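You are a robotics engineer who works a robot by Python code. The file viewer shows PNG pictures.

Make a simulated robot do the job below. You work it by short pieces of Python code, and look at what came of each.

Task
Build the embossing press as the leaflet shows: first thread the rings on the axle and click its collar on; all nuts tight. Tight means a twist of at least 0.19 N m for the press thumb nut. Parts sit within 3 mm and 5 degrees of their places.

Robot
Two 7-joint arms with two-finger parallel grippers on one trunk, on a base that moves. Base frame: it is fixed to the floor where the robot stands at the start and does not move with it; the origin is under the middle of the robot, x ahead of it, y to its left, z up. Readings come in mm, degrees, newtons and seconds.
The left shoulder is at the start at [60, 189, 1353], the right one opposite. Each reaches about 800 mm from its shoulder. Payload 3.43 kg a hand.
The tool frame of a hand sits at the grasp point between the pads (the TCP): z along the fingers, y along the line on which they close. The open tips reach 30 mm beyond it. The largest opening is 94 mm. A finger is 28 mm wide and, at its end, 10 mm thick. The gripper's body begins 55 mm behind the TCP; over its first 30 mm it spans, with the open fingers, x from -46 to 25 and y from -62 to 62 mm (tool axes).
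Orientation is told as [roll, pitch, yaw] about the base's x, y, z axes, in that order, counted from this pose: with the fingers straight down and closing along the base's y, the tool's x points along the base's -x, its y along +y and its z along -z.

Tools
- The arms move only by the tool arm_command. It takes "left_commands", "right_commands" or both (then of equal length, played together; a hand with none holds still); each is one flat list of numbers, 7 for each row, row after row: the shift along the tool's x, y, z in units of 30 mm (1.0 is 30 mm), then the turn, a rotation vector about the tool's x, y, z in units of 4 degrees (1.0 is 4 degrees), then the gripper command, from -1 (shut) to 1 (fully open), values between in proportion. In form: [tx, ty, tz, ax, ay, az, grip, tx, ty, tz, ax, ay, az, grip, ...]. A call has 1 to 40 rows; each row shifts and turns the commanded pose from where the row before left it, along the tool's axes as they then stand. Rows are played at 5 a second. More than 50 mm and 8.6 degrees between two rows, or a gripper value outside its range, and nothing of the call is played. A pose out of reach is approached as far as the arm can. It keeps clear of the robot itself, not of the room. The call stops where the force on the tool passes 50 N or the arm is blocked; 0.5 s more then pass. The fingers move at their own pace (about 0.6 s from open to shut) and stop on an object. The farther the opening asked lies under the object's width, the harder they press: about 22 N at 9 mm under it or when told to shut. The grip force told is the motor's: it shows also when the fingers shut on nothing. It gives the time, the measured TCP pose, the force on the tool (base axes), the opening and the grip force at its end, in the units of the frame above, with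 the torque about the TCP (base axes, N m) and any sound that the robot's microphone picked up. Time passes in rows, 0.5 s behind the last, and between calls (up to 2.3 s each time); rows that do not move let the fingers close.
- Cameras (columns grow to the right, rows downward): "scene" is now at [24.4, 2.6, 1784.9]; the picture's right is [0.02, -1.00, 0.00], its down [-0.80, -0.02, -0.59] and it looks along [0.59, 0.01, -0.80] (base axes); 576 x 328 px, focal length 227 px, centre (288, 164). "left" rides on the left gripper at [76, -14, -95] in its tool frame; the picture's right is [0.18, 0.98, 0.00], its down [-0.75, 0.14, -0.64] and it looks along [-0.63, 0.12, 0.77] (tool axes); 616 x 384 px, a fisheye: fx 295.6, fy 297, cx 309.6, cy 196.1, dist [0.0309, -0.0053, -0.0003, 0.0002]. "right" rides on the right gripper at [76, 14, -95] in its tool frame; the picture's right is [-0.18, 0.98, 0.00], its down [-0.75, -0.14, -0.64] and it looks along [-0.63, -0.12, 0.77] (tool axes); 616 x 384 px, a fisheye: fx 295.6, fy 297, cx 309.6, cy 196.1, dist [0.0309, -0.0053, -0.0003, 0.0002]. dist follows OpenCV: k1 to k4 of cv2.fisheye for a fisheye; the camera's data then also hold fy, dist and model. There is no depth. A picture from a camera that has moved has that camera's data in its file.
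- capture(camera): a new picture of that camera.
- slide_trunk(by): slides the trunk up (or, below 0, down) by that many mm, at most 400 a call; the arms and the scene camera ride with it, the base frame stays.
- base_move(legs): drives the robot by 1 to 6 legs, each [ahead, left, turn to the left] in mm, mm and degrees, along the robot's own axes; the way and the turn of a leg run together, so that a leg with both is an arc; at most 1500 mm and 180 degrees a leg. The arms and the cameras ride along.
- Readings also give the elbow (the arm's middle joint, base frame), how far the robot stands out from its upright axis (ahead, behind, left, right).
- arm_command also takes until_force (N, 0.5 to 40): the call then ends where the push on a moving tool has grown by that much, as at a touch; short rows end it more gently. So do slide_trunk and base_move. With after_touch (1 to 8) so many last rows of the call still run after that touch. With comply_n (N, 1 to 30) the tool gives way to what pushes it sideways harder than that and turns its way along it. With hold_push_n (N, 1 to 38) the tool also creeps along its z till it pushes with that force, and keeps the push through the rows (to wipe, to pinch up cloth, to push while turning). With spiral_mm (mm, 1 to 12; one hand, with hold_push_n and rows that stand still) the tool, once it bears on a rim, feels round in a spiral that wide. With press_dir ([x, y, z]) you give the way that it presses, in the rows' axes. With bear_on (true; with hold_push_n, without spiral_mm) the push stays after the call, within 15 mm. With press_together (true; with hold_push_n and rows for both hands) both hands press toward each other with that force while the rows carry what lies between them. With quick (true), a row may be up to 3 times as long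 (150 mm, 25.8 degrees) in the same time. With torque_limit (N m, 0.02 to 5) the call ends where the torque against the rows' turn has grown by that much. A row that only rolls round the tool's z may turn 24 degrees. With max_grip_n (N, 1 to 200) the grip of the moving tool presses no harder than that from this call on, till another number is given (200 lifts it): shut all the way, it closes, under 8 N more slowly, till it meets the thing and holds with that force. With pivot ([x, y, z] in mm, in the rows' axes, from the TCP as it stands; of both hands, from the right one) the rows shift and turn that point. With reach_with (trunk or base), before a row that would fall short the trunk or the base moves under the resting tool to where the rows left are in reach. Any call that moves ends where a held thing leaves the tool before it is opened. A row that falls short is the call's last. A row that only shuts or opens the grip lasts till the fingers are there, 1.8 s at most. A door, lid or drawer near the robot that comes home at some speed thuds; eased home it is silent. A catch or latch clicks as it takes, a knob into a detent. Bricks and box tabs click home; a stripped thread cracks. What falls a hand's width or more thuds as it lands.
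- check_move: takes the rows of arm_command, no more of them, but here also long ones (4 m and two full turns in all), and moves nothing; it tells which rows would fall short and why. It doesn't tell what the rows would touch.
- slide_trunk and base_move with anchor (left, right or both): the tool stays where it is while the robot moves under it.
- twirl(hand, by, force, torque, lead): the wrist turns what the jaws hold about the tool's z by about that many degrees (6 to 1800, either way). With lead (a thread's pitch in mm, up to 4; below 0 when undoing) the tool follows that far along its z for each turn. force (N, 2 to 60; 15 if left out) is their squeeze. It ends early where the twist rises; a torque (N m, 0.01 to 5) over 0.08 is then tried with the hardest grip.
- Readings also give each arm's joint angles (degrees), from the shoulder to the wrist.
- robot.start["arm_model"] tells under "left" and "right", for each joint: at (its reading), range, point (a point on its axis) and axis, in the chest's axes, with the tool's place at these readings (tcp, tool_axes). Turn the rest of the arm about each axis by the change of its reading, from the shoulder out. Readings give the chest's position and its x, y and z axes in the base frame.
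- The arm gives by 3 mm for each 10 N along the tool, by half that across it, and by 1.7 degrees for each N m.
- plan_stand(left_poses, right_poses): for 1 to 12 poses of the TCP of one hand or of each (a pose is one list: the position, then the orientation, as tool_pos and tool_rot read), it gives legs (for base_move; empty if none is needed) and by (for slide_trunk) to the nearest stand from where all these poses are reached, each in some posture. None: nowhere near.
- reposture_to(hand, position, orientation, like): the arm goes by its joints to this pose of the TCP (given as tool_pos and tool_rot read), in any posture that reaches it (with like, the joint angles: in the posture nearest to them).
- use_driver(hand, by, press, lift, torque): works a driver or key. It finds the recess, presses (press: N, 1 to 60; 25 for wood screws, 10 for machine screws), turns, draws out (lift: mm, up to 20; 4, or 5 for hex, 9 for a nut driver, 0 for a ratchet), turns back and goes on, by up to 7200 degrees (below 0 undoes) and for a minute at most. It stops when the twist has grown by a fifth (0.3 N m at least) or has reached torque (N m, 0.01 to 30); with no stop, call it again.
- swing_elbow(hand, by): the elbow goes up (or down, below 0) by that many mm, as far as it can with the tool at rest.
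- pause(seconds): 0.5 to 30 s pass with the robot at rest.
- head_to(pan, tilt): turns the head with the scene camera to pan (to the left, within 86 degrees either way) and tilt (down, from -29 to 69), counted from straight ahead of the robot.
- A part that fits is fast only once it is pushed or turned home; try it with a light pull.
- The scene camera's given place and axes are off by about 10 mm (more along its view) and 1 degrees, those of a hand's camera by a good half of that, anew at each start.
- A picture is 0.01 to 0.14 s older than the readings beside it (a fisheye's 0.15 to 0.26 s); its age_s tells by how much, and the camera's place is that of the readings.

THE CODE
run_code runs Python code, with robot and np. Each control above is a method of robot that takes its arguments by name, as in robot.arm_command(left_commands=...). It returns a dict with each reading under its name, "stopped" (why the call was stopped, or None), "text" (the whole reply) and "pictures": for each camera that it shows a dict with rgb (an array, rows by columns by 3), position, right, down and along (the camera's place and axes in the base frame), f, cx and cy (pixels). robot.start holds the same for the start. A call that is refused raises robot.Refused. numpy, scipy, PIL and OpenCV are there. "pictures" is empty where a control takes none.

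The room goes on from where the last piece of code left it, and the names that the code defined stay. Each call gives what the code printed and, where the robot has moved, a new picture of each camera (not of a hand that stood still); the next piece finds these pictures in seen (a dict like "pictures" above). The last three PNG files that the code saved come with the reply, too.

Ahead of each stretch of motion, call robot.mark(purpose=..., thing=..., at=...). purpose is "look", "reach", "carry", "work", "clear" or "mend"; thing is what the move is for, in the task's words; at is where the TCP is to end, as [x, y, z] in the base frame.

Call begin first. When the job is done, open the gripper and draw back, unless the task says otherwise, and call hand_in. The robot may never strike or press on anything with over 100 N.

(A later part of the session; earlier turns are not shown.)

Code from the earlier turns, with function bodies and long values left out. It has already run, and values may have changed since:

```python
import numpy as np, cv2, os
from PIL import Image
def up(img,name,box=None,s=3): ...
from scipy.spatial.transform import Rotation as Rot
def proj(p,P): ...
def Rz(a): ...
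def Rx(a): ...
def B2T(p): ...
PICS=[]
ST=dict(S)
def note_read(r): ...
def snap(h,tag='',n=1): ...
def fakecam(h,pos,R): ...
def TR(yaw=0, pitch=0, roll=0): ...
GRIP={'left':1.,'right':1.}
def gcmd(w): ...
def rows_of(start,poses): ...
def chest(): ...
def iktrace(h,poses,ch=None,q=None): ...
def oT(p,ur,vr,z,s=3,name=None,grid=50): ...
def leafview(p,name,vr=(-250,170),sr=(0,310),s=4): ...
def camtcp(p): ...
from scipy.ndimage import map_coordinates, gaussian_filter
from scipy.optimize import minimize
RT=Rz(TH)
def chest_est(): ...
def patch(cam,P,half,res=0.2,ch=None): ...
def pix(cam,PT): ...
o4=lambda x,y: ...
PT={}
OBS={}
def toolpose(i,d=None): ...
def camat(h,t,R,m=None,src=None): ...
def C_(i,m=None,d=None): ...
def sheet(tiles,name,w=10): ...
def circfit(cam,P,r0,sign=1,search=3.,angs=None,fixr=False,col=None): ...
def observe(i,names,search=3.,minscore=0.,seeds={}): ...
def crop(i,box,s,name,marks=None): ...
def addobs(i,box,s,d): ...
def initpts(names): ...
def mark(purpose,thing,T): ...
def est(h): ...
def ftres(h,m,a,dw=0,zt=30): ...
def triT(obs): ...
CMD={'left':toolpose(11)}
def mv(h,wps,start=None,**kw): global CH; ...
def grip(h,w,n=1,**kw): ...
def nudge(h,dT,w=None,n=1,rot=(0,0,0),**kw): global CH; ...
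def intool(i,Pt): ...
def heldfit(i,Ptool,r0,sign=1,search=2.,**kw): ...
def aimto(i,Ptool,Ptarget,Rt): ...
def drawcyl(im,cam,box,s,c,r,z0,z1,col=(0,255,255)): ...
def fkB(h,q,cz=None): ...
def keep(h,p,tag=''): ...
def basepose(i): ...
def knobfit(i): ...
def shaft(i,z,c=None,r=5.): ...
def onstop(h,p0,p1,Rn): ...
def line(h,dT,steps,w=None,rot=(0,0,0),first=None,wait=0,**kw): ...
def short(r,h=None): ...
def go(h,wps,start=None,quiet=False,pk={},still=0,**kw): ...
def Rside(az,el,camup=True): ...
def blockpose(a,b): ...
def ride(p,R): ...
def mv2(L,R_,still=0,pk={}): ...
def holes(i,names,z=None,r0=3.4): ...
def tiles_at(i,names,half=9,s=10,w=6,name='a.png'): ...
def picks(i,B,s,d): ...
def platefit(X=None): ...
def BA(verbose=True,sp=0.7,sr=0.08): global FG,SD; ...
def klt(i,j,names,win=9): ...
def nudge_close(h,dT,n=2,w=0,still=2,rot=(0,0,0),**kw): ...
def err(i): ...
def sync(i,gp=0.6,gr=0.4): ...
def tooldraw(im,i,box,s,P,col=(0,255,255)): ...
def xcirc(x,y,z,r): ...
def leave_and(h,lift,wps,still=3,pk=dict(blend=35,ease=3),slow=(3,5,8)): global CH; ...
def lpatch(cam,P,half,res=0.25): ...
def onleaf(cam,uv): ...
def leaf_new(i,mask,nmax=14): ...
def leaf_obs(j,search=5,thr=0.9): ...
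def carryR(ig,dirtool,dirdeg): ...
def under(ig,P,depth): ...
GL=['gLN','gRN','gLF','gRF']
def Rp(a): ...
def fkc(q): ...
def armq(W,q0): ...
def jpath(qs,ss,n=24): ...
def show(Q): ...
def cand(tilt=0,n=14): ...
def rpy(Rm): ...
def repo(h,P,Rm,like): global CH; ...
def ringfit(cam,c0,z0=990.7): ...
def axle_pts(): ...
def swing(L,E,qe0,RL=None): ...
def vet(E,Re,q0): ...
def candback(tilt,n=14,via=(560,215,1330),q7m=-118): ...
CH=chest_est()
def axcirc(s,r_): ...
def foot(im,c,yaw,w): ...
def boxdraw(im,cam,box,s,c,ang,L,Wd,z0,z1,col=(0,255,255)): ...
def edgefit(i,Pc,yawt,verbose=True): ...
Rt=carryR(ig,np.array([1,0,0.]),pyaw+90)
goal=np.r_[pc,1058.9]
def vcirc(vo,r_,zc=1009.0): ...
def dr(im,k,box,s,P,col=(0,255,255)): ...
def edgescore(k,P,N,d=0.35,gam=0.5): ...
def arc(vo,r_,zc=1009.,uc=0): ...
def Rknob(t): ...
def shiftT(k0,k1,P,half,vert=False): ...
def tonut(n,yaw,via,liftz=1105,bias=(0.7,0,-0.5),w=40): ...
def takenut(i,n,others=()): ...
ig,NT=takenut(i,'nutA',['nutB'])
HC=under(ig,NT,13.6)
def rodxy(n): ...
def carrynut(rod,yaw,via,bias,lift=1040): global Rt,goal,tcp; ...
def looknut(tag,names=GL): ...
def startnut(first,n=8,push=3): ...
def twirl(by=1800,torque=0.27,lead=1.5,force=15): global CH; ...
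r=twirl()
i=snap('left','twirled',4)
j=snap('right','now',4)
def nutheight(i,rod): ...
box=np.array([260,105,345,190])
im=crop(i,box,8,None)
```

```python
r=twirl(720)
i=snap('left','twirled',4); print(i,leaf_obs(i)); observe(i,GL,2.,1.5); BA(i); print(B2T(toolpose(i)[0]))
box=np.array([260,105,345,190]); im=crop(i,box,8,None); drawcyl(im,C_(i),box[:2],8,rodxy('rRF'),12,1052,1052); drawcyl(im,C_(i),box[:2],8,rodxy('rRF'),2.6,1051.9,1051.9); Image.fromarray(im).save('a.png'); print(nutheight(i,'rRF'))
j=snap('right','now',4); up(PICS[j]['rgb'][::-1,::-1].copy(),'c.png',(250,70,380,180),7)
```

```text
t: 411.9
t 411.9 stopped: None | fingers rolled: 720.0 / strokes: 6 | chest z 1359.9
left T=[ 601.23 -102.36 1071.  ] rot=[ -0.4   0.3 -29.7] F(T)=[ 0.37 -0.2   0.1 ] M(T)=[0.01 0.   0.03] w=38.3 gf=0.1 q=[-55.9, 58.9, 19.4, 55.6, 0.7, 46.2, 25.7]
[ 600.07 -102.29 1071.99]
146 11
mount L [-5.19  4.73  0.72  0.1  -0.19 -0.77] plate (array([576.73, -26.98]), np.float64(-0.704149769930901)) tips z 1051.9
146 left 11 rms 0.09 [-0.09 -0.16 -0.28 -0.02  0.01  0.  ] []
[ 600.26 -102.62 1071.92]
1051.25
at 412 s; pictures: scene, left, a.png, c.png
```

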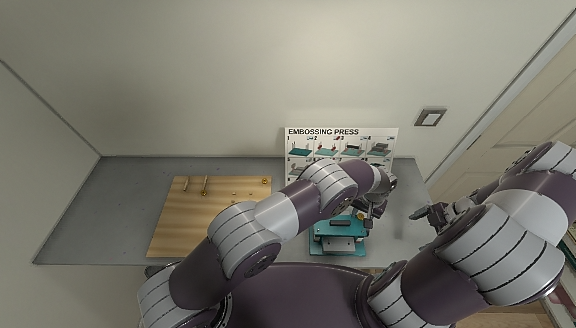

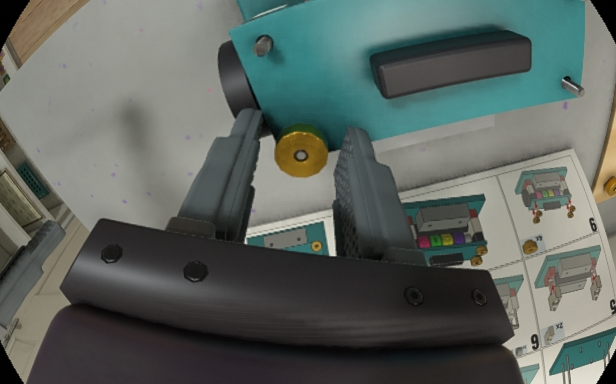

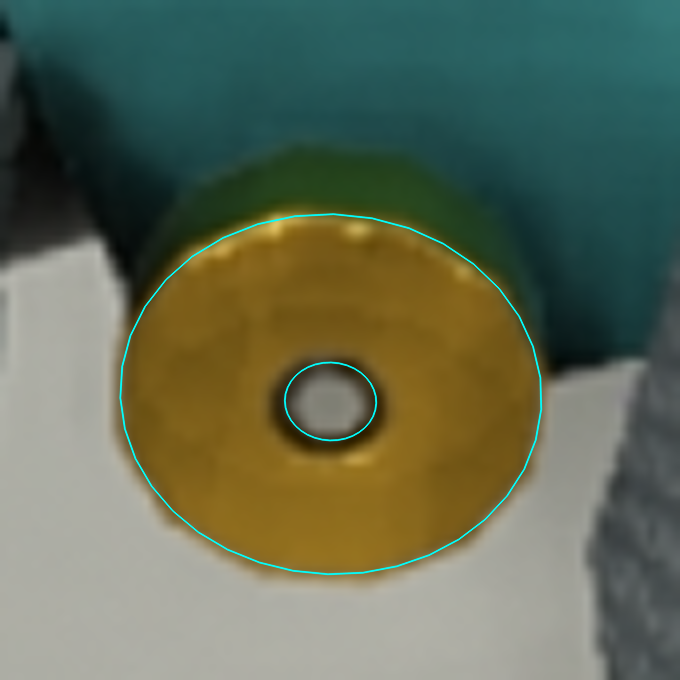

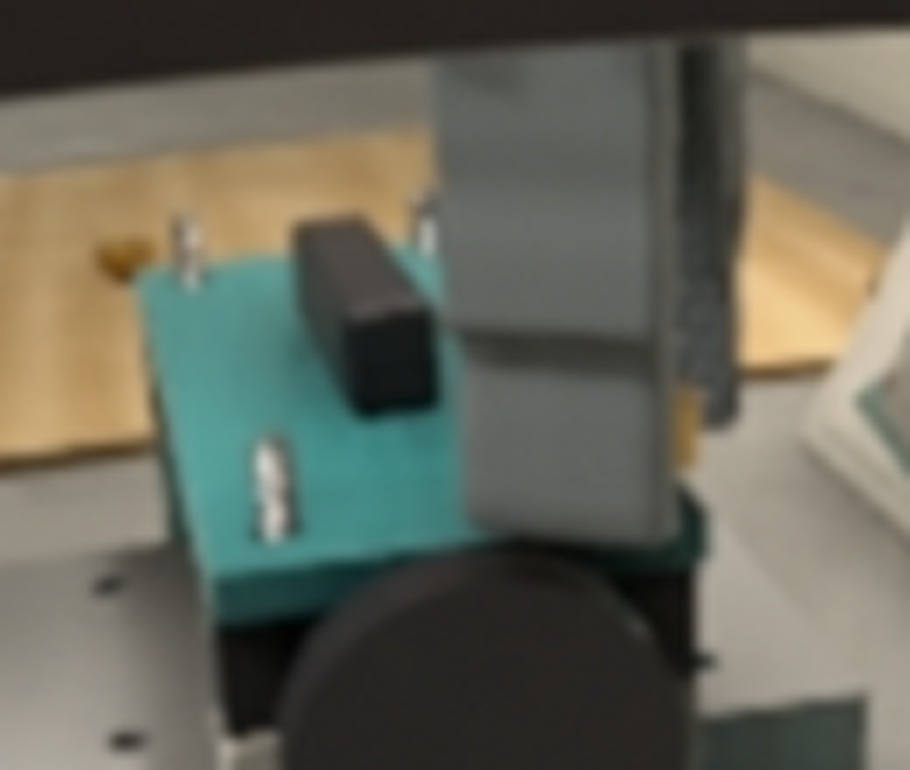

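```python
grip('left',0,1)
i0=snap('left','test',4)
def roll(deg,n,still=2,**kw):
    rows=[0,0,0,0,0,deg/4/n,-1]*n+[0,0,0,0,0,0,-1]*still
    r=note_read(robot.arm_command(left_commands=rows,**kw)); short(r,'left'); p,R=CMD['left']; CMD['left']=(p,R@Rot.from_rotvec([0,0,np.radians(deg)]).as_matrix()) if r['stopped'] is None else est('left'); return r
r=roll(20,5,torque_limit=0.28)
i=snap('left','test',4)
box=np.array([260,105,345,190]); Image.fromarray(np.hstack([crop(k,box,8,None) for k in (i0,i)])).save('a.png')
```

```text
t 412.4 stopped: None |  | chest z 1361.0
left T=[ 601.56 -102.05 1071.  ] rot=[  0.    0.1 -29.6] F(T)=[1.05 2.08 0.7 ] M(T)=[ 0.14 -0.02  0.  ] w=23.7 gf=21.7 q=[-56.1, 58.8, 19.5, 55.7, 0.1, 45.9, 26.3]
t 414.3 stopped: None |  | chest z 1359.7
left T=[ 600.66 -101.48 1072.5 ] rot=[ -0.4   0.  -49.4] F(T)=[-1.73 -0.51  0.8 ] M(T)=[ 0.09 -0.12  0.18] w=22.6 gf=22.3 q=[-55.8, 58.5, 19.7, 56.0, 0.6, 45.5, 6.0]
at 414 s; pictures: scene, left, a.png
```

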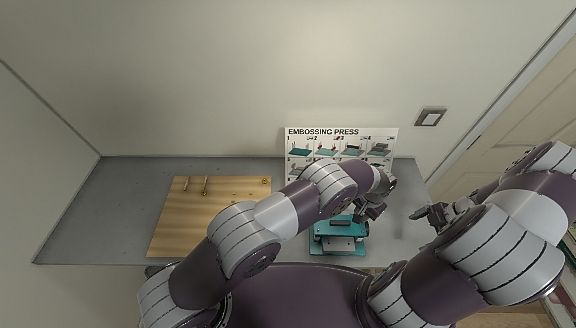

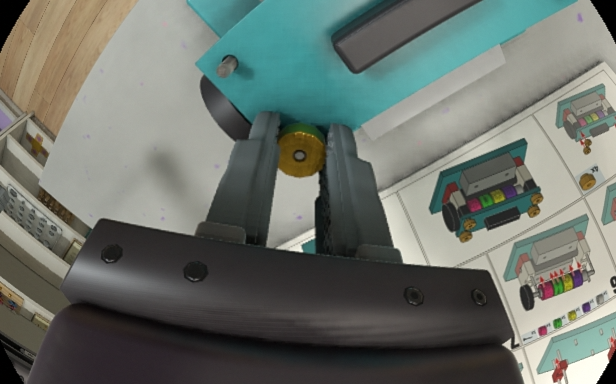

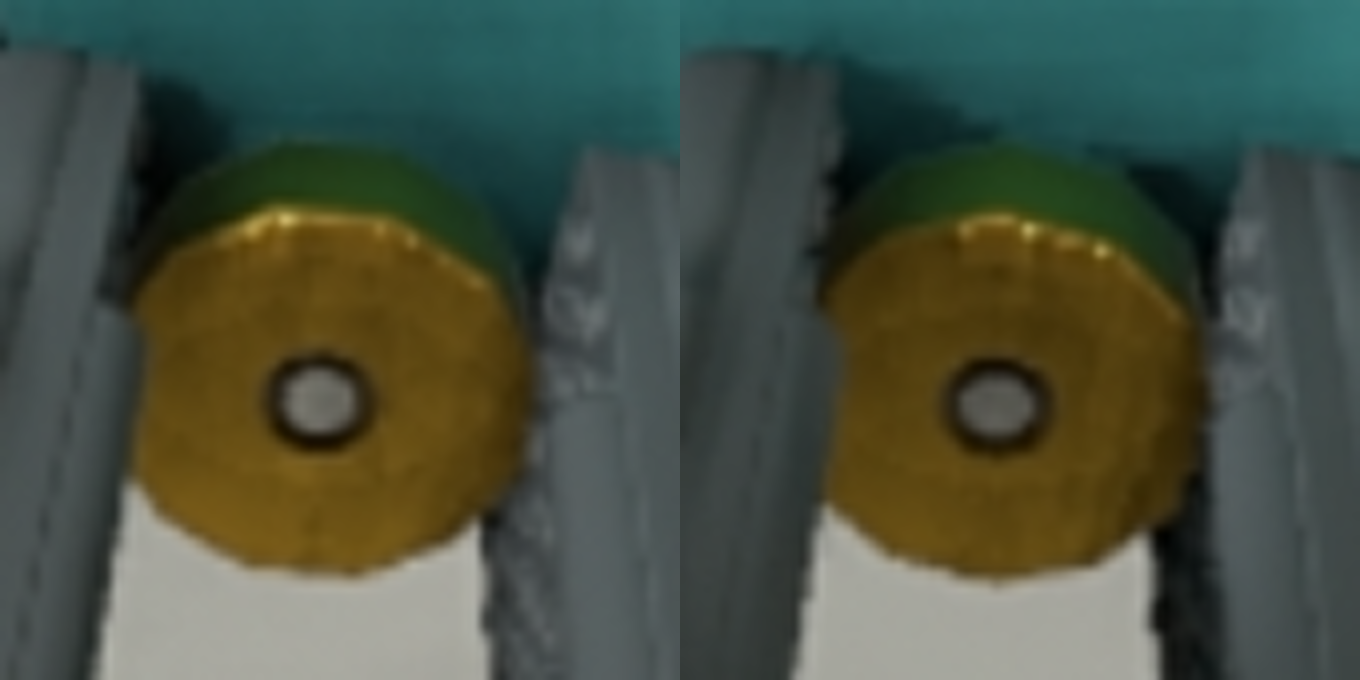

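```python
for k in range(3):
    r=note_read(robot.pause(seconds=0.5)); print(r['t'],B2T(r['left_wrist_torque']),r['left_grip_width'],r['left_finger_force'])
print(robot.start['text'][:1500])
```

```text
414.8 [ 0.08 -0.02  0.14] 22.6 21.5
415.3 [0.03 0.2  0.07] 22.6 21.9
415.8 [-0.02 -0.03  0.03] 22.6 22.0
t: 0.0
left_tool_pos: [360.4, 207.1, 1268.7]
left_tool_rot: [0.0, 0.1, 0.0]
left_ft_force: [0.4, 0.0, -0.6]
left_wrist_torque: [0.0, 0.01, 0.04]
left_grip_width: 94.1
left_finger_force: 0.1
left_joint angles: [3.2, 8.6, 4.8, 125.4, 0.0, 41.1, -3.2]
left_elbow: [152.5, 193.4, 1657.2]
right_tool_pos: [345.5, -61.1, 1282.0]
right_tool_rot: [0.0, 0.0, 0.0]
right_ft_force: [-0.5, 0.1, 0.3]
right_wrist_torque: [0.01, 0.02, -0.01]
right_grip_width: 94.1
right_finger_force: 0.1
right_joint angles: [-24.2, 7.4, 7.8, 119.9, 0.0, 45.0, 24.2]
right_elbow: [145.0, -147.4, 1658.1]
trunk travel left (down, up): [-925.0, 65.0]
robot x, y, heading: [2.2, -0.5, -0.1]
stands out: [405.0, 230.0, 268.0, 275.0]
chest position: [0.4, 1.1, 1352.7]
chest axes: [[1.0, 0.0, -0.001], [0.0, 1.0, -0.0004], [0.001, 0.0004, 1.0]]
head pan, tilt: [1.4, 53.4]
at 416 s; pictures: scene
```

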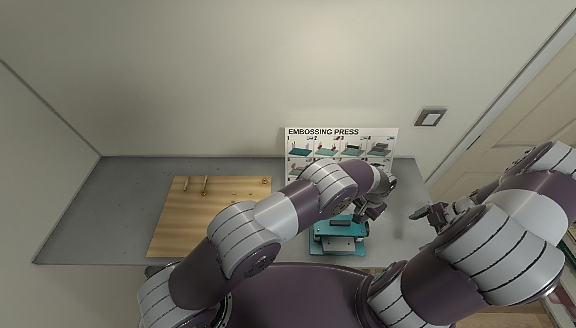

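```python
r=roll(36,6,still=0,torque_limit=0.23); print(r['text'].split('\n')[-1])
```

```text
t 416.6 stopped: stopped in row 2 (left hand): the torque grew by the amount asked; the commanded pose is now the measured one |  | chest z 1359.7
left T=[ 600.96 -101.81 1072.5 ] rot=[ -0.4   0.1 -51.9] F(T)=[-0.55  0.46  0.4 ] M(T)=[ 0.02 -0.03 -0.22] w=22.6 gf=22.2 q=[-55.9, 58.8, 19.5, 55.7, 0.6, 46.0, 3.6]
stopped in row 2 (left hand): the torque grew by the amount asked; the commanded pose is now the measured one
at 417 s; pictures: scene
```

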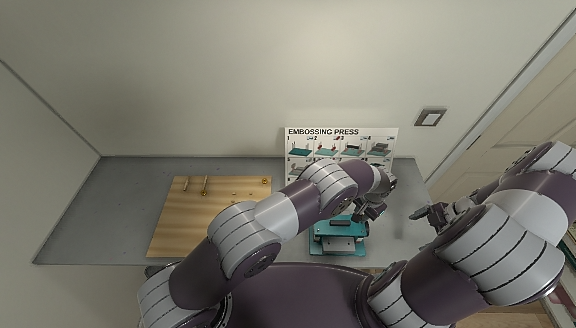

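```python
r=twirl(90,torque=0.23,lead=0.3); print(r['text'].split('\n')[-4:])
```

```text
t: 429.2
t 429.2 stopped: None | fingers rolled: 90.0 / strokes: 3 | chest z 1359.7
left T=[ 600.93 -101.71 1072.9 ] rot=[  -0.2   -0.4 -140.1] F(T)=[ 0.23  0.28 -0.4 ] M(T)=[0.01 0.01 0.02] w=36.0 gf=0.1 q=[-55.9, 58.8, 19.6, 55.5, 0.5, 46.2, -84.6]
[ 600.23 -101.8  1072.38]
['chest axes: [[0.959, -0.2833, -0.0011], [0.2833, 0.959, 0.0022], [0.0004, -0.0024, 1.0]]', 'head pan, tilt: [1.4, 53.4]', 'fingers rolled: 90.0', 'strokes: 3']
at 429 s; pictures: scene, left
```

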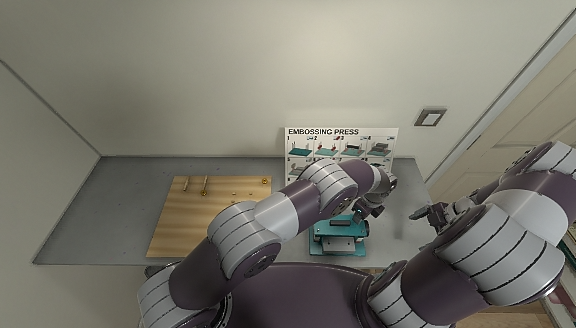

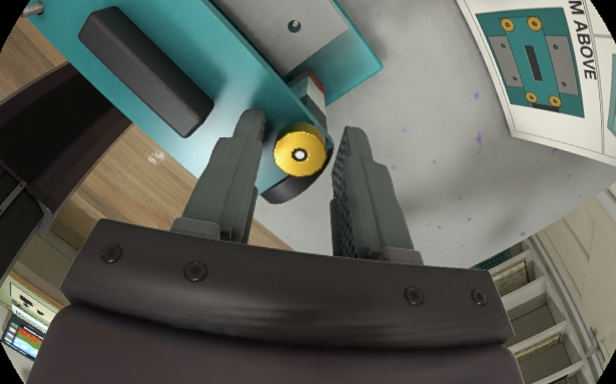

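```python
def nutangle(i,c,z=1052.3):
    """turn of the twelve-sided top face in the table frame, modulo 30 degrees, from the far half of its outline"""
    cam=C_(i); I=gaussian_filter(cam['rgb'].astype(float),(.6,.6,0)); o=B2T(cam['position']); b=np.degrees(np.arctan2(c[1]-o[1],c[0]-o[0]))
    A=np.radians(b+np.arange(-60,60,1.)); rr=np.arange(10.3,13.8,.04); R_=[]
    for a in A:
        u=proj(cam,np.c_[c[0]+rr*np.cos(a),c[1]+rr*np.sin(a),np.full(len(rr),z)]@RT.T); v=np.stack([map_coordinates(I[...,k],[u[:,1],u[:,0]],order=3) for k in range(3)],1)
        g=np.linalg.norm(np.gradient(v,axis=0),axis=1); w=np.clip(g-.6*g.max(),0,None); R_.append((w*rr).sum()/w.sum())
    R_=np.array(R_); M=np.c_[np.ones(len(A)),np.cos(A),np.sin(A),np.cos(12*A),np.sin(12*A)]; x=np.linalg.lstsq(M,R_,rcond=None)[0]
    return round(np.degrees(np.arctan2(x[4],x[3]))/12%30,1),round(np.hypot(x[3],x[4]),2),round(np.std(R_-M@x),2)
c=rodxy('rRF'); i0=snap('left','before',6)
for k in (144,146,i0): print(k,nutangle(k,c))
grip('left',0,1)
r=roll(36,5,still=0)
r=grip('left',38,1)
i=snap('left','after',6); print(nutangle(i,c))
box=np.array([260,105,345,190]); Image.fromarray(np.hstack([crop(k,box,8,None) for k in (i0,i)])).save('a.png')
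```

```text
144 (np.float64(25.4), np.float64(0.18), np.float64(0.07))
146 (np.float64(21.2), np.float64(0.13), np.float64(0.06))
150 (np.float64(12.8), np.float64(0.31), np.float64(0.34))
t 429.8 stopped: None |  | chest z 1359.7
left T=[ 600.99 -101.91 1072.9 ] rot=[  -0.3   -0.4 -140.1] F(T)=[-0.77  0.5   0.3 ] M(T)=[ 0.01 -0.12 -0.05] w=22.6 gf=22.1 q=[-55.9, 58.9, 19.5, 55.4, 0.5, 46.4, -84.6]
t 431.3 stopped: None |  | chest z 1359.8
left T=[ 600.65 -101.8  1072.3 ] rot=[  0.3  -0.4 183.8] F(T)=[-0.96  0.76  2.8 ] M(T)=[0.   0.02 0.07] w=23.7 gf=21.8 q=[-55.9, 58.7, 19.8, 55.5, 0.6, 45.9, -120.8]
t 432.0 stopped: None |  | chest z 1359.7
left T=[ 601.67 -102.43 1070.7 ] rot=[  0.1  -0.4 183.7] F(T)=[-0.13 -0.25  0.3 ] M(T)=[ 0.   -0.01 -0.01] w=37.7 gf=0.1 q=[-55.9, 58.9, 19.7, 55.4, 0.7, 45.9, -120.9]
(np.float64(14.4), np.float64(0.21), np.float64(0.24))
at 432 s; pictures: scene, left, a.png
```

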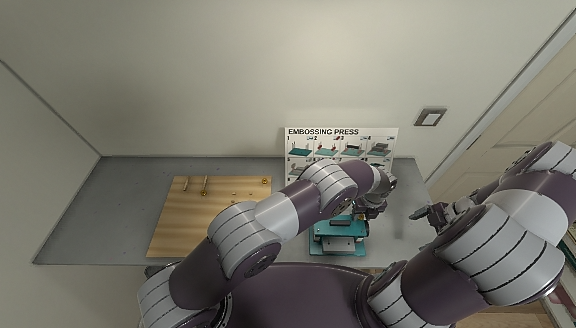

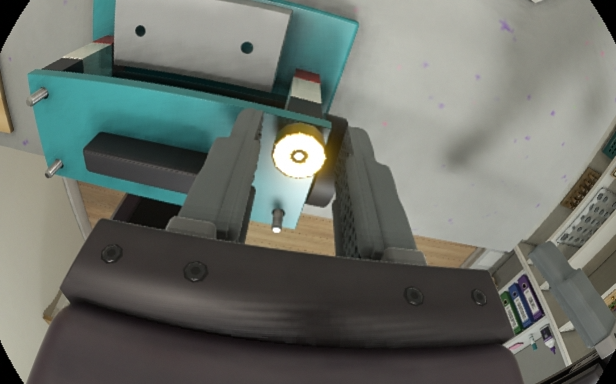

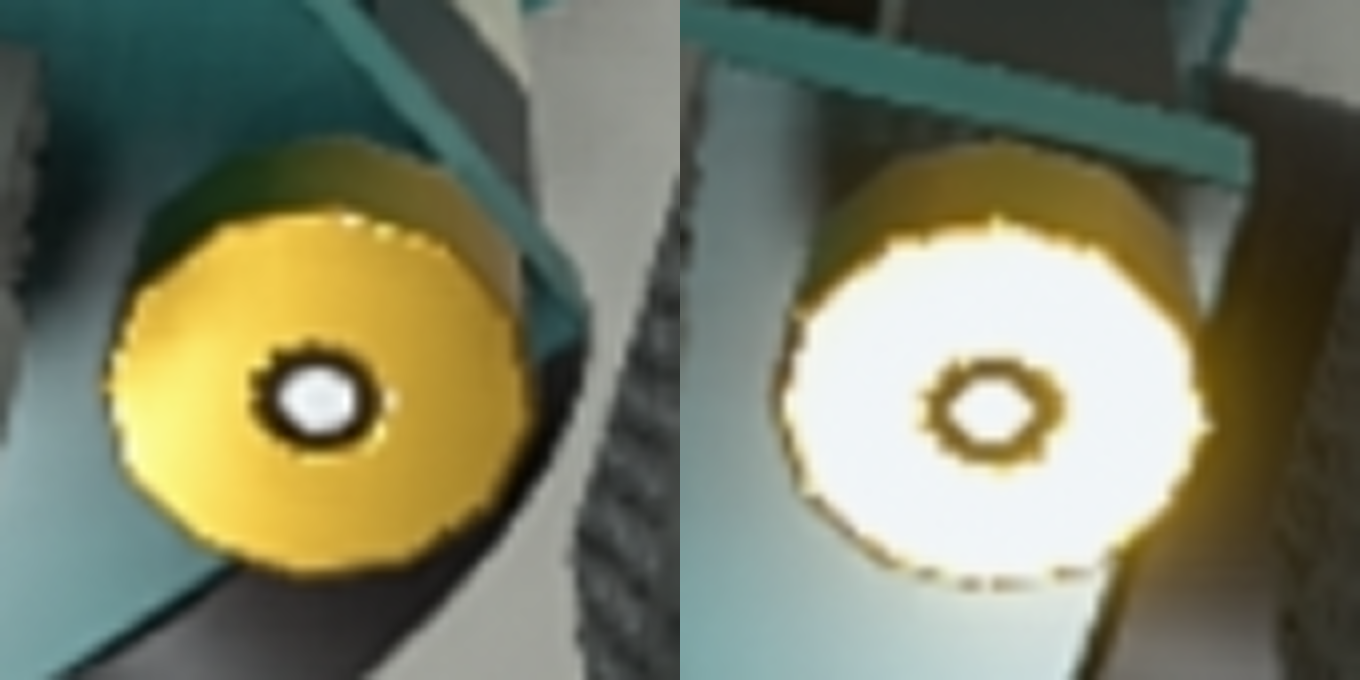

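```python
ks=[k for k in range(144,len(PICS)) if PICS[k]['cam']=='left']; print([(k,PICS[k]['t']) for k in ks]); T=[]
for k in ks:
    if k!=146: observe(k,GL,2.,1.5); leaf_obs(k)
BA(False)
def polyfitnut(k,c,z=1052.3):
    cam=C_(k); I=gaussian_filter(cam['rgb'].astype(float),(.5,.5,0)); o=B2T(cam['position']); b=np.arctan2(c[1]-o[1],c[0]-o[0])
    A=b+np.radians(np.r_[np.arange(-65,66,2.),np.arange(135,226,2.)]); N=np.c_[np.cos(A),np.sin(A),0*A]
    f=lambda Q:(lambda u:np.stack([map_coordinates(I[...,j],[u[:,1],u[:,0]],order=1) for j in range(3)],1))(proj(cam,Q@RT.T))
    def sc(x,ph):
        r_=x[2]*np.cos(np.radians(15))/np.cos((A-np.radians(ph))%np.radians(30)-np.radians(15)); P=np.r_[x[:2],z]+r_[:,None]*N
        return -np.sqrt(np.linalg.norm(f(P+.25*N)-f(P-.25*N),axis=1)).mean()
    res=[]
    for ph in np.arange(0,30,1.5):
        m=min((minimize(sc,np.r_[c+d0,12.4],args=(ph,),method='Nelder-Mead',options=dict(xatol=.02,fatol=1e-3,initial_simplex=np.r_[c+d0,12.4]+np.r_[np.zeros((1,3)),.3*np.eye(3)])) for d0 in (np.zeros(2),.6*np.array([np.cos(b),np.sin(b)]))),key=lambda m:m.fun); res.append((m.fun,ph,m.x))
    s=np.array([-a[0] for a in res]); ph=np.degrees(np.angle((s*np.exp(12j*np.radians([a[1] for a in res]))).sum()))/12%30; best=min(res,key=lambda a:a[0]); return ph,best[1],best[2]-np.r_[c,0],s.max()-s.min()
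for k in ks:
    print(k,polyfitnut(k,c)); im=np.ascontiguousarray(patch(C_(k),np.r_[c,1052.3],15,.1)[:300,:300]); im=np.clip(255*(im/255.)**0.7,0,255).astype(np.uint8); cv2.putText(im,str(k),(2,14),0,.5,(255,0,0),1); T.append(im)
Image.fromarray(np.hstack(T)).save('a.png')
```

```text
[(144, 357.7), (146, 411.9), (148, 412.4), (149, 414.3), (150, 429.2), (151, 432.0)]
144 (np.float64(22.266484877459582), np.float64(21.0), array([-0.27, -0.21, 12.49]), np.float64(0.21072107696215614))
146 (np.float64(21.218977631925608), np.float64(22.5), array([-0.04, -0.09, 12.51]), np.float64(0.3426561037793405))
148 (np.float64(20.05773636440184), np.float64(21.0), array([-0.09, -0.39, 12.5 ]), np.float64(0.2889308309183969))
149 (np.float64(18.868445677315464), np.float64(19.5), array([ 0.21, -0.15, 12.44]), np.float64(0.2531361195611286))
150 (np.float64(13.79044675952563), np.float64(15.0), array([-0.16, -0.22, 12.18]), np.float64(0.3295698075604694))
151 (np.float64(12.65673227451545), np.float64(12.0), array([-0.06, -0.34, 11.88]), np.float64(0.25690478528708915))
at 432 s; pictures: a.png
```

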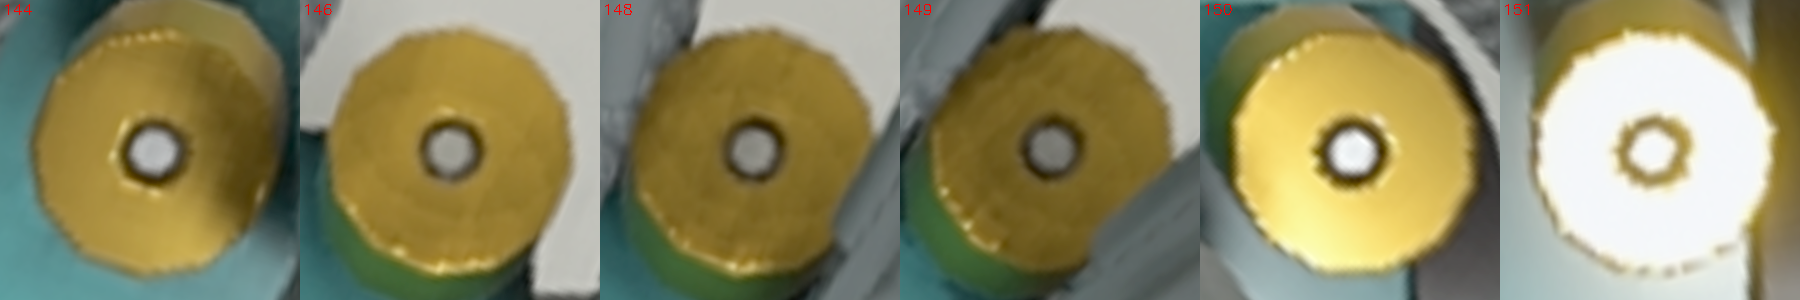

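```python
def cinch(n,step=12,lim=0.25,w=38):
    global CH
    go_=gcmd(w); rows=[0,0,0,0,0,step/4,-1]*n+[0,0,0,0,0,1.5,go_,0,0,0,0,0,0,go_]
    r=note_read(robot.arm_command(left_commands=rows,torque_limit=lim,after_touch=2)); short(r,'left'); CH=chest_est(); CMD['left']=est('left'); GRIP['left']=go_; return r
grip('left',0,1)
try:
    r=cinch(3)
except robot.Refused as ex:
    print('refused',ex)
i=snap('left','after',6); observe(i,GL,2.,1.5); leaf_obs(i); BA(False); print(i,polyfitnut(i,c))
```

```text
t 432.5 stopped: None |  | chest z 1359.7
left T=[ 601.64 -102.34 1070.7 ] rot=[  0.   -0.5 183.7] F(T)=[1.01 0.82 0.8 ] M(T)=[ 0.14 -0.01  0.  ] w=23.8 gf=22.5 q=[-55.9, 59.1, 19.6, 55.2, 0.6, 46.2, -120.9]
refused after_touch goes with until_force, without reach_with, and is less than the rows
152 (np.float64(13.121721664484296), np.float64(12.0), array([ 0.03, -0.23, 11.89]), np.float64(0.6161029622702703))
at 433 s; pictures: scene, left
```

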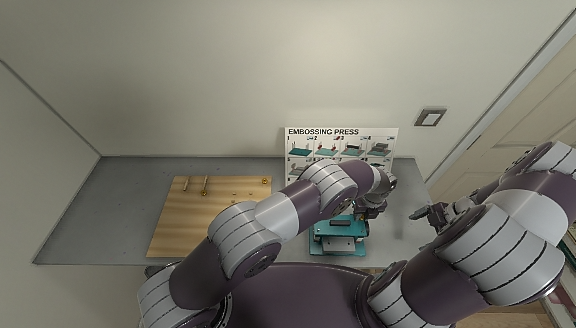

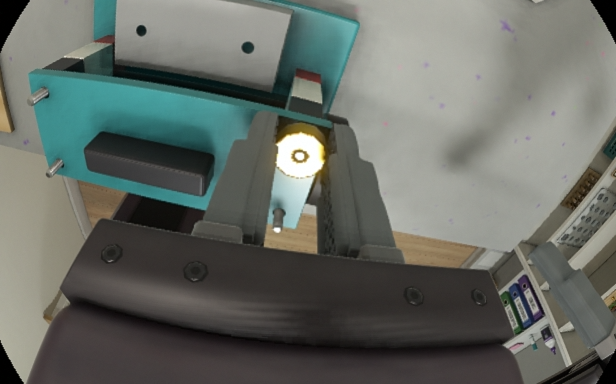

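```python
r=roll(47,4,still=0)
r=grip('left',38,1)
i=snap('left','after',6); observe(i,GL,2.,1.5); leaf_obs(i); BA(i); print(i,polyfitnut(i,c))
```

```text
t 433.7 stopped: None |  | chest z 1359.8
left T=[ 601.24 -102.04 1071.1 ] rot=[  0.3   0.1 136.9] F(T)=[ 0.92  1.11 -0.8 ] M(T)=[-0.05  0.06 -0.01] w=23.8 gf=22.3 q=[-55.9, 58.4, 20.1, 55.8, 0.5, 45.6, -167.6]
t 434.3 stopped: None |  | chest z 1359.7
left T=[ 601.26 -102.45 1071.2 ] rot=[  0.3   0.  136.9] F(T)=[ 0.68 -0.53 -0.3 ] M(T)=[-0.02  0.   -0.03] w=37.5 gf=0.1 q=[-55.9, 58.5, 20.0, 55.7, 0.5, 45.7, -167.7]
mount L [-5.17  4.76  0.69  0.1  -0.19 -0.77] plate (array([576.72, -26.93]), np.float64(-0.7062764082095399)) tips z 1051.9
153 left 8 rms 0.10 [-0.21 -0.56  0.65 -0.   -0.03 -0.01] []
153 (np.float64(9.550545817950931), np.float64(9.0), array([-0.26, -0.28, 12.48]), np.float64(0.29161030985132985))
at 434 s; pictures: scene, left
```

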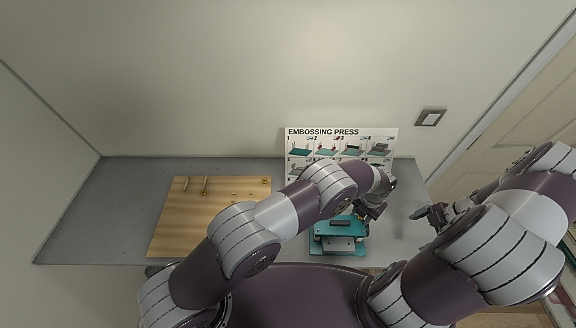

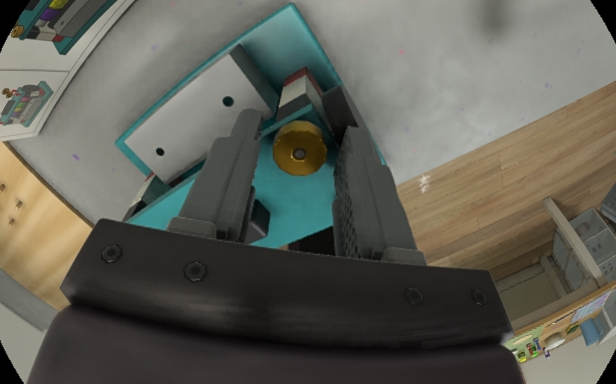

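```python
p,R=CMD['left']; CMD['left']=(p,Rz(np.degrees(np.arctan2(*B2T(-R[:,0])[1::-1])))@TR(0))
mark('clear','thumb nut',np.r_[rodxy('rRF'),1105])
i=tonut('nutB',-60,[((592,60,1108),TR(190),40),((570,260,1085),TR(255),40)],liftz=1103)
T=observe(i,['nutB','nutC','nutD'],3.,0.8); sheet(T,'a.png',7); print(leaf_obs(i)); BA(i); print(intool(i,PT['nutB']))
j=snap('right','now',4); up(PICS[j]['rgb'][::-1,::-1].copy(),'c.png',(250,70,380,180),7)
```

```text
rows 33
t 441.0 stopped: None |  | chest z 1364.4
left T=[556.3  421.14 983.1 ] rot=[ -0.6   0.  -60.2] F(T)=[-0.27 -0.5  -0.3 ] M(T)=[-0.01 -0.03  0.  ] w=39.0 gf=0.1 q=[20.8, 36.4, 52.2, 96.5, -1.3, -4.6, -79.6]
154 (array([0.82, 0.22, 0.01]), array([-0.23,  0.52, -0.1 ]))
0
mount L [-5.17  4.76  0.68  0.1  -0.19 -0.77] plate (array([576.72, -26.93]), np.float64(-0.7068352708934568)) tips z 1052.0
154 left 2 rms 0.18 [-0.59  0.39 -0.41 -0.01  0.02  0.03] []
[-0.08 -0.86 21.76]
at 441 s; pictures: scene, left, a.png, c.png
```

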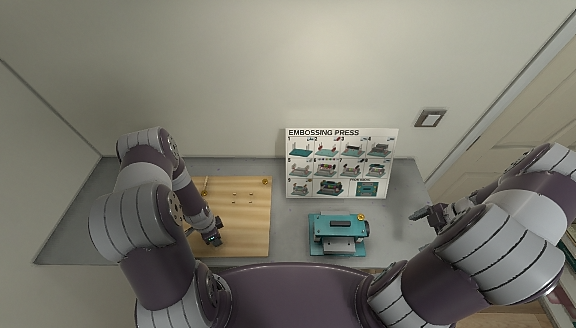

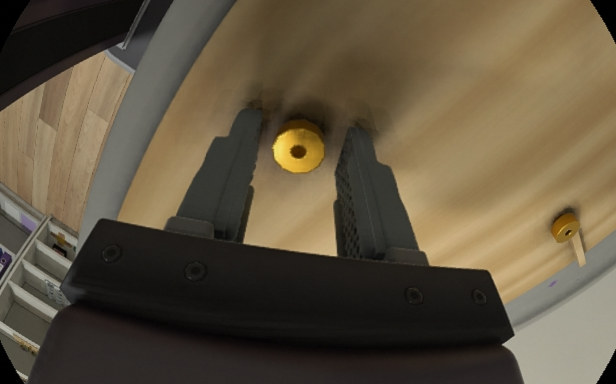

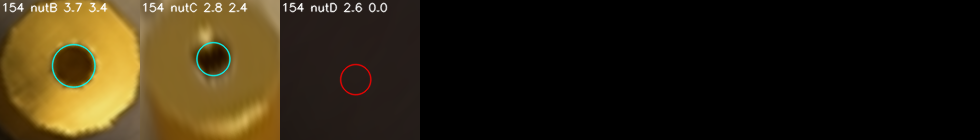

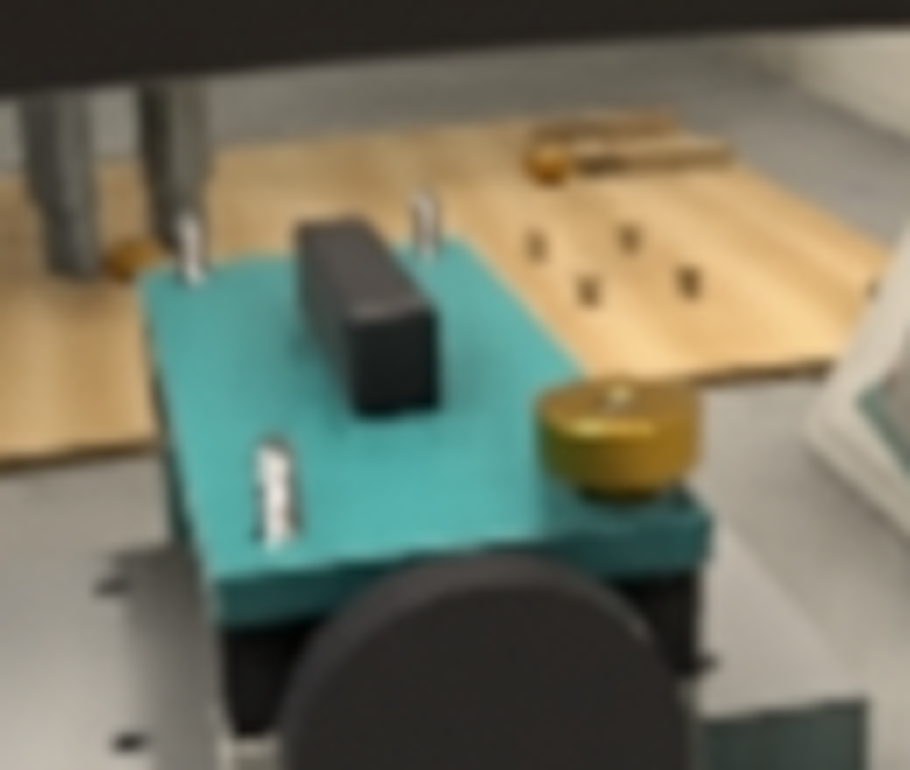

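```python
def takenut(i,n,others=()):
    t=B2T(toolpose(i)[0]); d=np.r_[(PT[n]-t)[:2],np.clip(983.2-t[2],-3,0)]; w=-0.6*err(i)[1]; print(d)
    nudge_close('left',d,1 if np.abs(d).max()<1.6 else 2,rot=(w[0],w[1],0))
    ig=snap('left',n+' held',4); print(ig,err(ig)); observe(ig,list(others),3.,0.8); leaf_obs(ig); BA(ig)
    P=intool(ig,PT[n]); Q,r_,s=heldfit(ig,P,3.4); print('pred',P,'seen',Q,r_,s)
    return ig,Q
ig,NT=takenut(i,'nutB',['nutC'])
HC=NT+[0,0,13.8]; print(HC); assert abs(ST['left_grip_width']-23.5)<1.6 and np.abs(NT[:2]).max()<1.5
i=carrynut('rLN',100,[((556,310,1080),TR(0)),((553,150,1108),TR(70))],(0.6,0.3,-1.0))
j=snap('right','now',4); up(PICS[j]['rgb'][::-1,::-1].copy(),'c.png',(250,70,380,180),7)
```

```text
[-0.91 -0.59 -0.4 ]
t 442.1 stopped: None |  | chest z 1364.4
left T=[557.21 420.16 982.8 ] rot=[ -0.3  -0.1 -60.1] F(T)=[-0.54  0.05 -0.4 ] M(T)=[-0.03  0.   -0.02] w=23.3 gf=21.7 q=[20.9, 36.3, 52.5, 96.9, -2.3, -5.6, -78.7]
156 (array([ 0.23,  0.07, -0.25]), array([-0.32,  0.43, -0.05]))
mount L [-5.17  4.76  0.68  0.1  -0.19 -0.77] plate (array([576.72, -26.93]), np.float64(-0.7066418488497541)) tips z 1052.0
156 left 1 rms 0.14 [-0.11  0.46 -0.11  0.    0.01  0.02] []
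pred [ 0.04  0.21 21.38] seen [ 0.01 -0.23 21.38] 3.7310474196587244 3.2837058095865848
[ 0.01 -0.23 35.18]
rows 32
t 448.9 stopped: None |  | chest z 1360.2
left T=[ 552.92   47.7  1089.3 ] rot=[  0.2  -0.2 100.1] F(T)=[-0.39 -0.43 -0.8 ] M(T)=[0.05 0.   0.01] w=23.3 gf=22.0 q=[-49.2, 51.9, -6.6, 119.1, 0.5, 15.8, 148.7]
157 (array([-1.05, -0.72, -2.21]), array([0.11, 0.22, 0.09]))
0
mount L [-5.17  4.75  0.69  0.1  -0.19 -0.77] plate (array([576.72, -26.93]), np.float64(-0.706495779952709)) tips z 1052.0
157 left 1 rms 0.02 [ 0.21  0.19 -0.02  0.   -0.    0.  ] []
bore (array([-0.11,  0.14, 21.38]), np.float64(3.2224455486278814), np.float64(2.0732667778564924))
to go (array([ 0.24,  0.23, -1.77]), array([-0.12, -0.22, -0.09]))
at 449 s; pictures: scene, left, a.png, c.png
```

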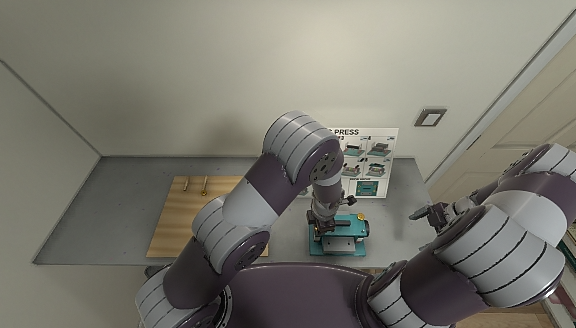

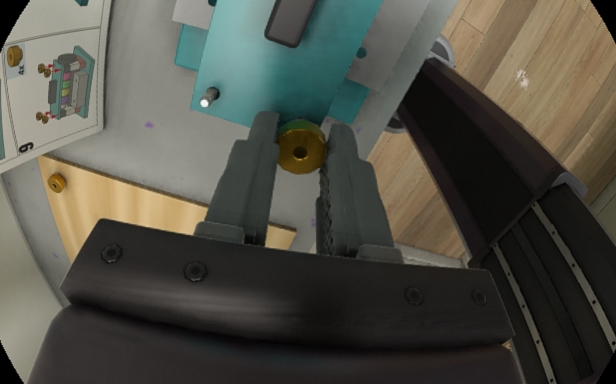

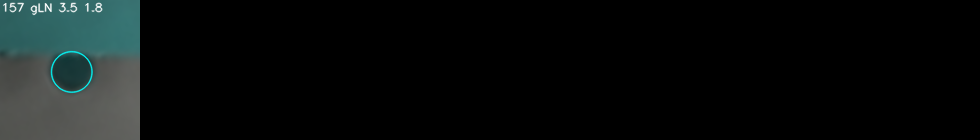

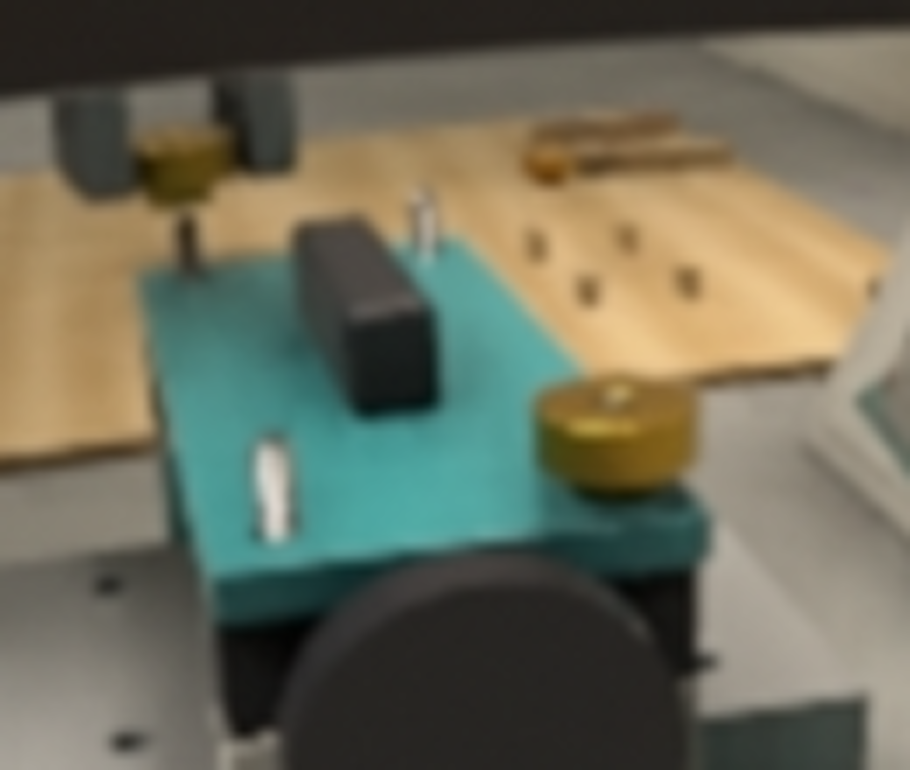

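```python
Q,r_,s=circfit(C_(i),np.r_[rodxy('rLF'),1051.9],1.9,-1,1.5); print(Q-np.r_[rodxy('rLF'),1051.9],r_,s)
OBS[(i,'rLF')]=pix(C_(i),Q); BA(i); HC=np.r_[-0.05,-0.05,HC[2]]; d,w=aimto(i,HC,goal,Rt); print(d,w)
assert np.abs(d[:2]).max()<0.9
r=line('left',(0,0,-12),[0.7,1,1,1,1,1,1,1,1,1.5,1.5],first=(d[0],0.7*d[1],0),until_force=3)
i=looknut('on tip',['gLN'])
j=snap('right','now',4); up(PICS[j]['rgb'][::-1,::-1].copy(),'c.png',(250,70,380,180),7)
```

```text
[ 0.09 -0.78  0.  ] 1.9609523961598927 4.418944464093609
mount L [-5.19  4.75  0.7   0.1  -0.18 -0.77] plate (array([576.76, -26.98]), np.float64(-0.7071051755611348)) tips z 1051.9
157 left 2 rms 0.36 [ 0.11  0.46  0.58 -0.03 -0.04  0.06] []
[ 0.53 -0.06 -2.37] [-0.08 -0.18 -0.16]
t 451.5 stopped: None |  | chest z 1360.2
left T=[ 553.07   48.27 1079.7 ] rot=[  0.2  -0.2 100.1] F(T)=[0.53 0.68 0.4 ] M(T)=[ 0.05 -0.03 -0.02] w=22.4 gf=21.9 q=[-49.1, 53.4, -6.1, 118.1, 0.3, 14.8, 148.9]
  aim [ 553.55   48.6  1079.08] cmd [ 553.55   48.6  1079.08] fk [ 552.34   47.82 1079.16] rot err [0.22 0.21 0.14]
159 (array([-0.7 , -0.96,  0.05]), array([0.21, 0.22, 0.12]))
0
mount L [-5.19  4.75  0.7   0.1  -0.18 -0.77] plate (array([576.76, -26.98]), np.float64(-0.7070990930782658)) tips z 1051.9
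bore (array([-0.18,  0.24, 21.38]), np.float64(3.208819044996539), np.float64(1.9927701042901627))
to go (array([-0.24,  0.68,  7.95]), array([-0.21, -0.22, -0.12]))
at 451 s; pictures: scene, left, a.png, c.png
```

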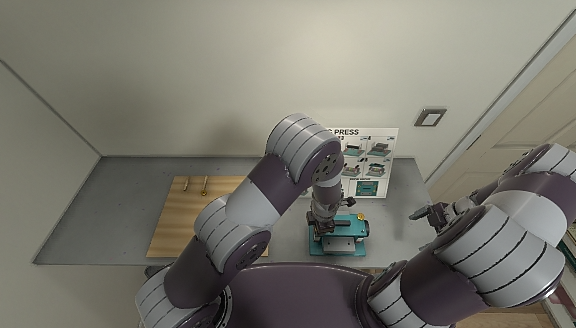

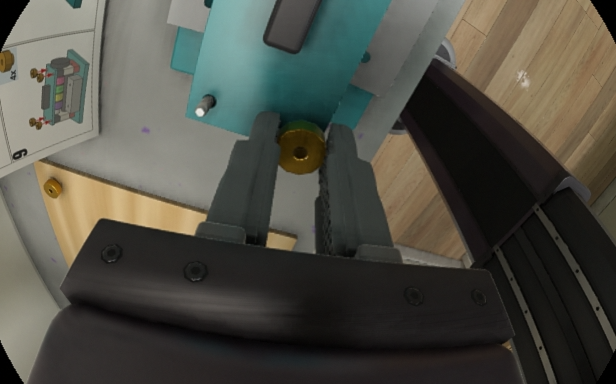

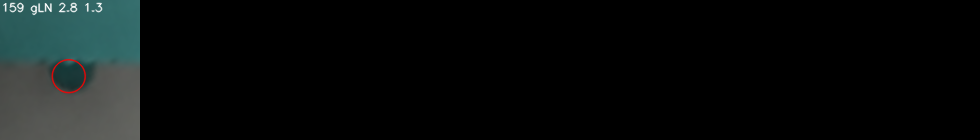

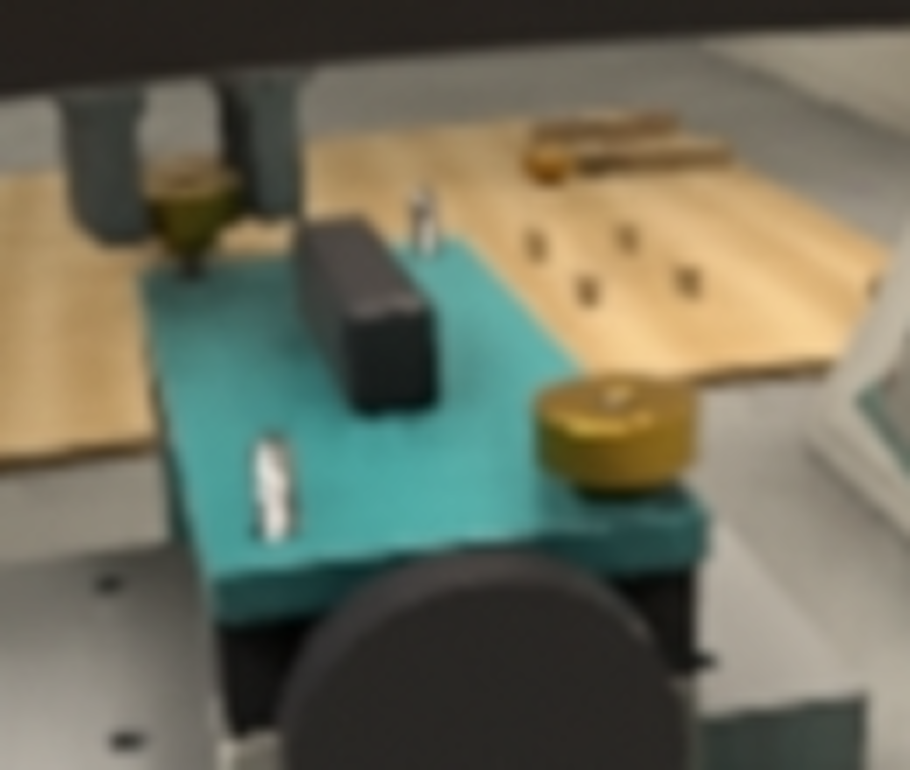

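```python
OBS.pop((157,'rLF'),None)
mark('work','thumb nut',np.r_[goal[:2],1073.5])
r=startnut((0.1,0.4,0),n=13)
z1=B2T(CMD['left'][0])[2]; print('bottom',z1-HC[2])
assert r['stopped'] is None and z1<1079
r=twirl(1260,torque=0.08); print(r['text'].split('\n')[-3:])
i=snap('left','twirled',4); observe(i,GL,2.,1.5); print(i,leaf_obs(i)); BA(i); print(B2T(toolpose(i)[0])); c=rodxy('rLN'); print(polyfitnut(i,c))
box=np.array([260,105,345,190]); im=crop(i,box,8,None); drawcyl(im,C_(i),box[:2],8,c,12.4,1052.3,1052.3); Image.fromarray(im).save('a.png')
```

```text
t 454.7 stopped: None |  | chest z 1360.2
left T=[ 552.49   48.1  1077.5 ] rot=[  0.   -0.4 172. ] F(T)=[0.52 0.36 1.9 ] M(T)=[0.17 0.02 0.02] w=22.4 gf=22.0 q=[-48.9, 48.5, 4.2, 112.4, 1.2, 15.1, -140.3]
[ 552.56   48.22 1076.92]
bottom 1041.7450281492715
t: 516.0
t 516.0 stopped: None | fingers rolled: 1090.0 / strokes: 7 | chest z 1360.2
left T=[ 554.19   47.66 1073.7 ] rot=[ -0.1  -0.9 161.8] F(T)=[-0.27 -0.5   0.2 ] M(T)=[ 0.    0.   -0.03] w=35.8 gf=0.0 q=[-48.9, 34.3, 32.8, 93.4, 1.2, 20.2, -150.6]
[ 553.4    47.33 1073.16]
['head pan, tilt: [1.4, 53.4]', 'fingers rolled: 1090.0', 'strokes: 7']
161 0
mount L [-5.17  4.75  0.69  0.1  -0.19 -0.77] plate (array([576.72, -26.93]), np.float64(-0.7064956428212945)) tips z 1052.0
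[ 553.92   47.22 1072.84]
(np.float64(20.19833582666213), np.float64(21.0), array([ 0.34, -0.49, 12.52]), np.float64(0.24557724094754096))
at 516 s; pictures: scene, left, a.png
```

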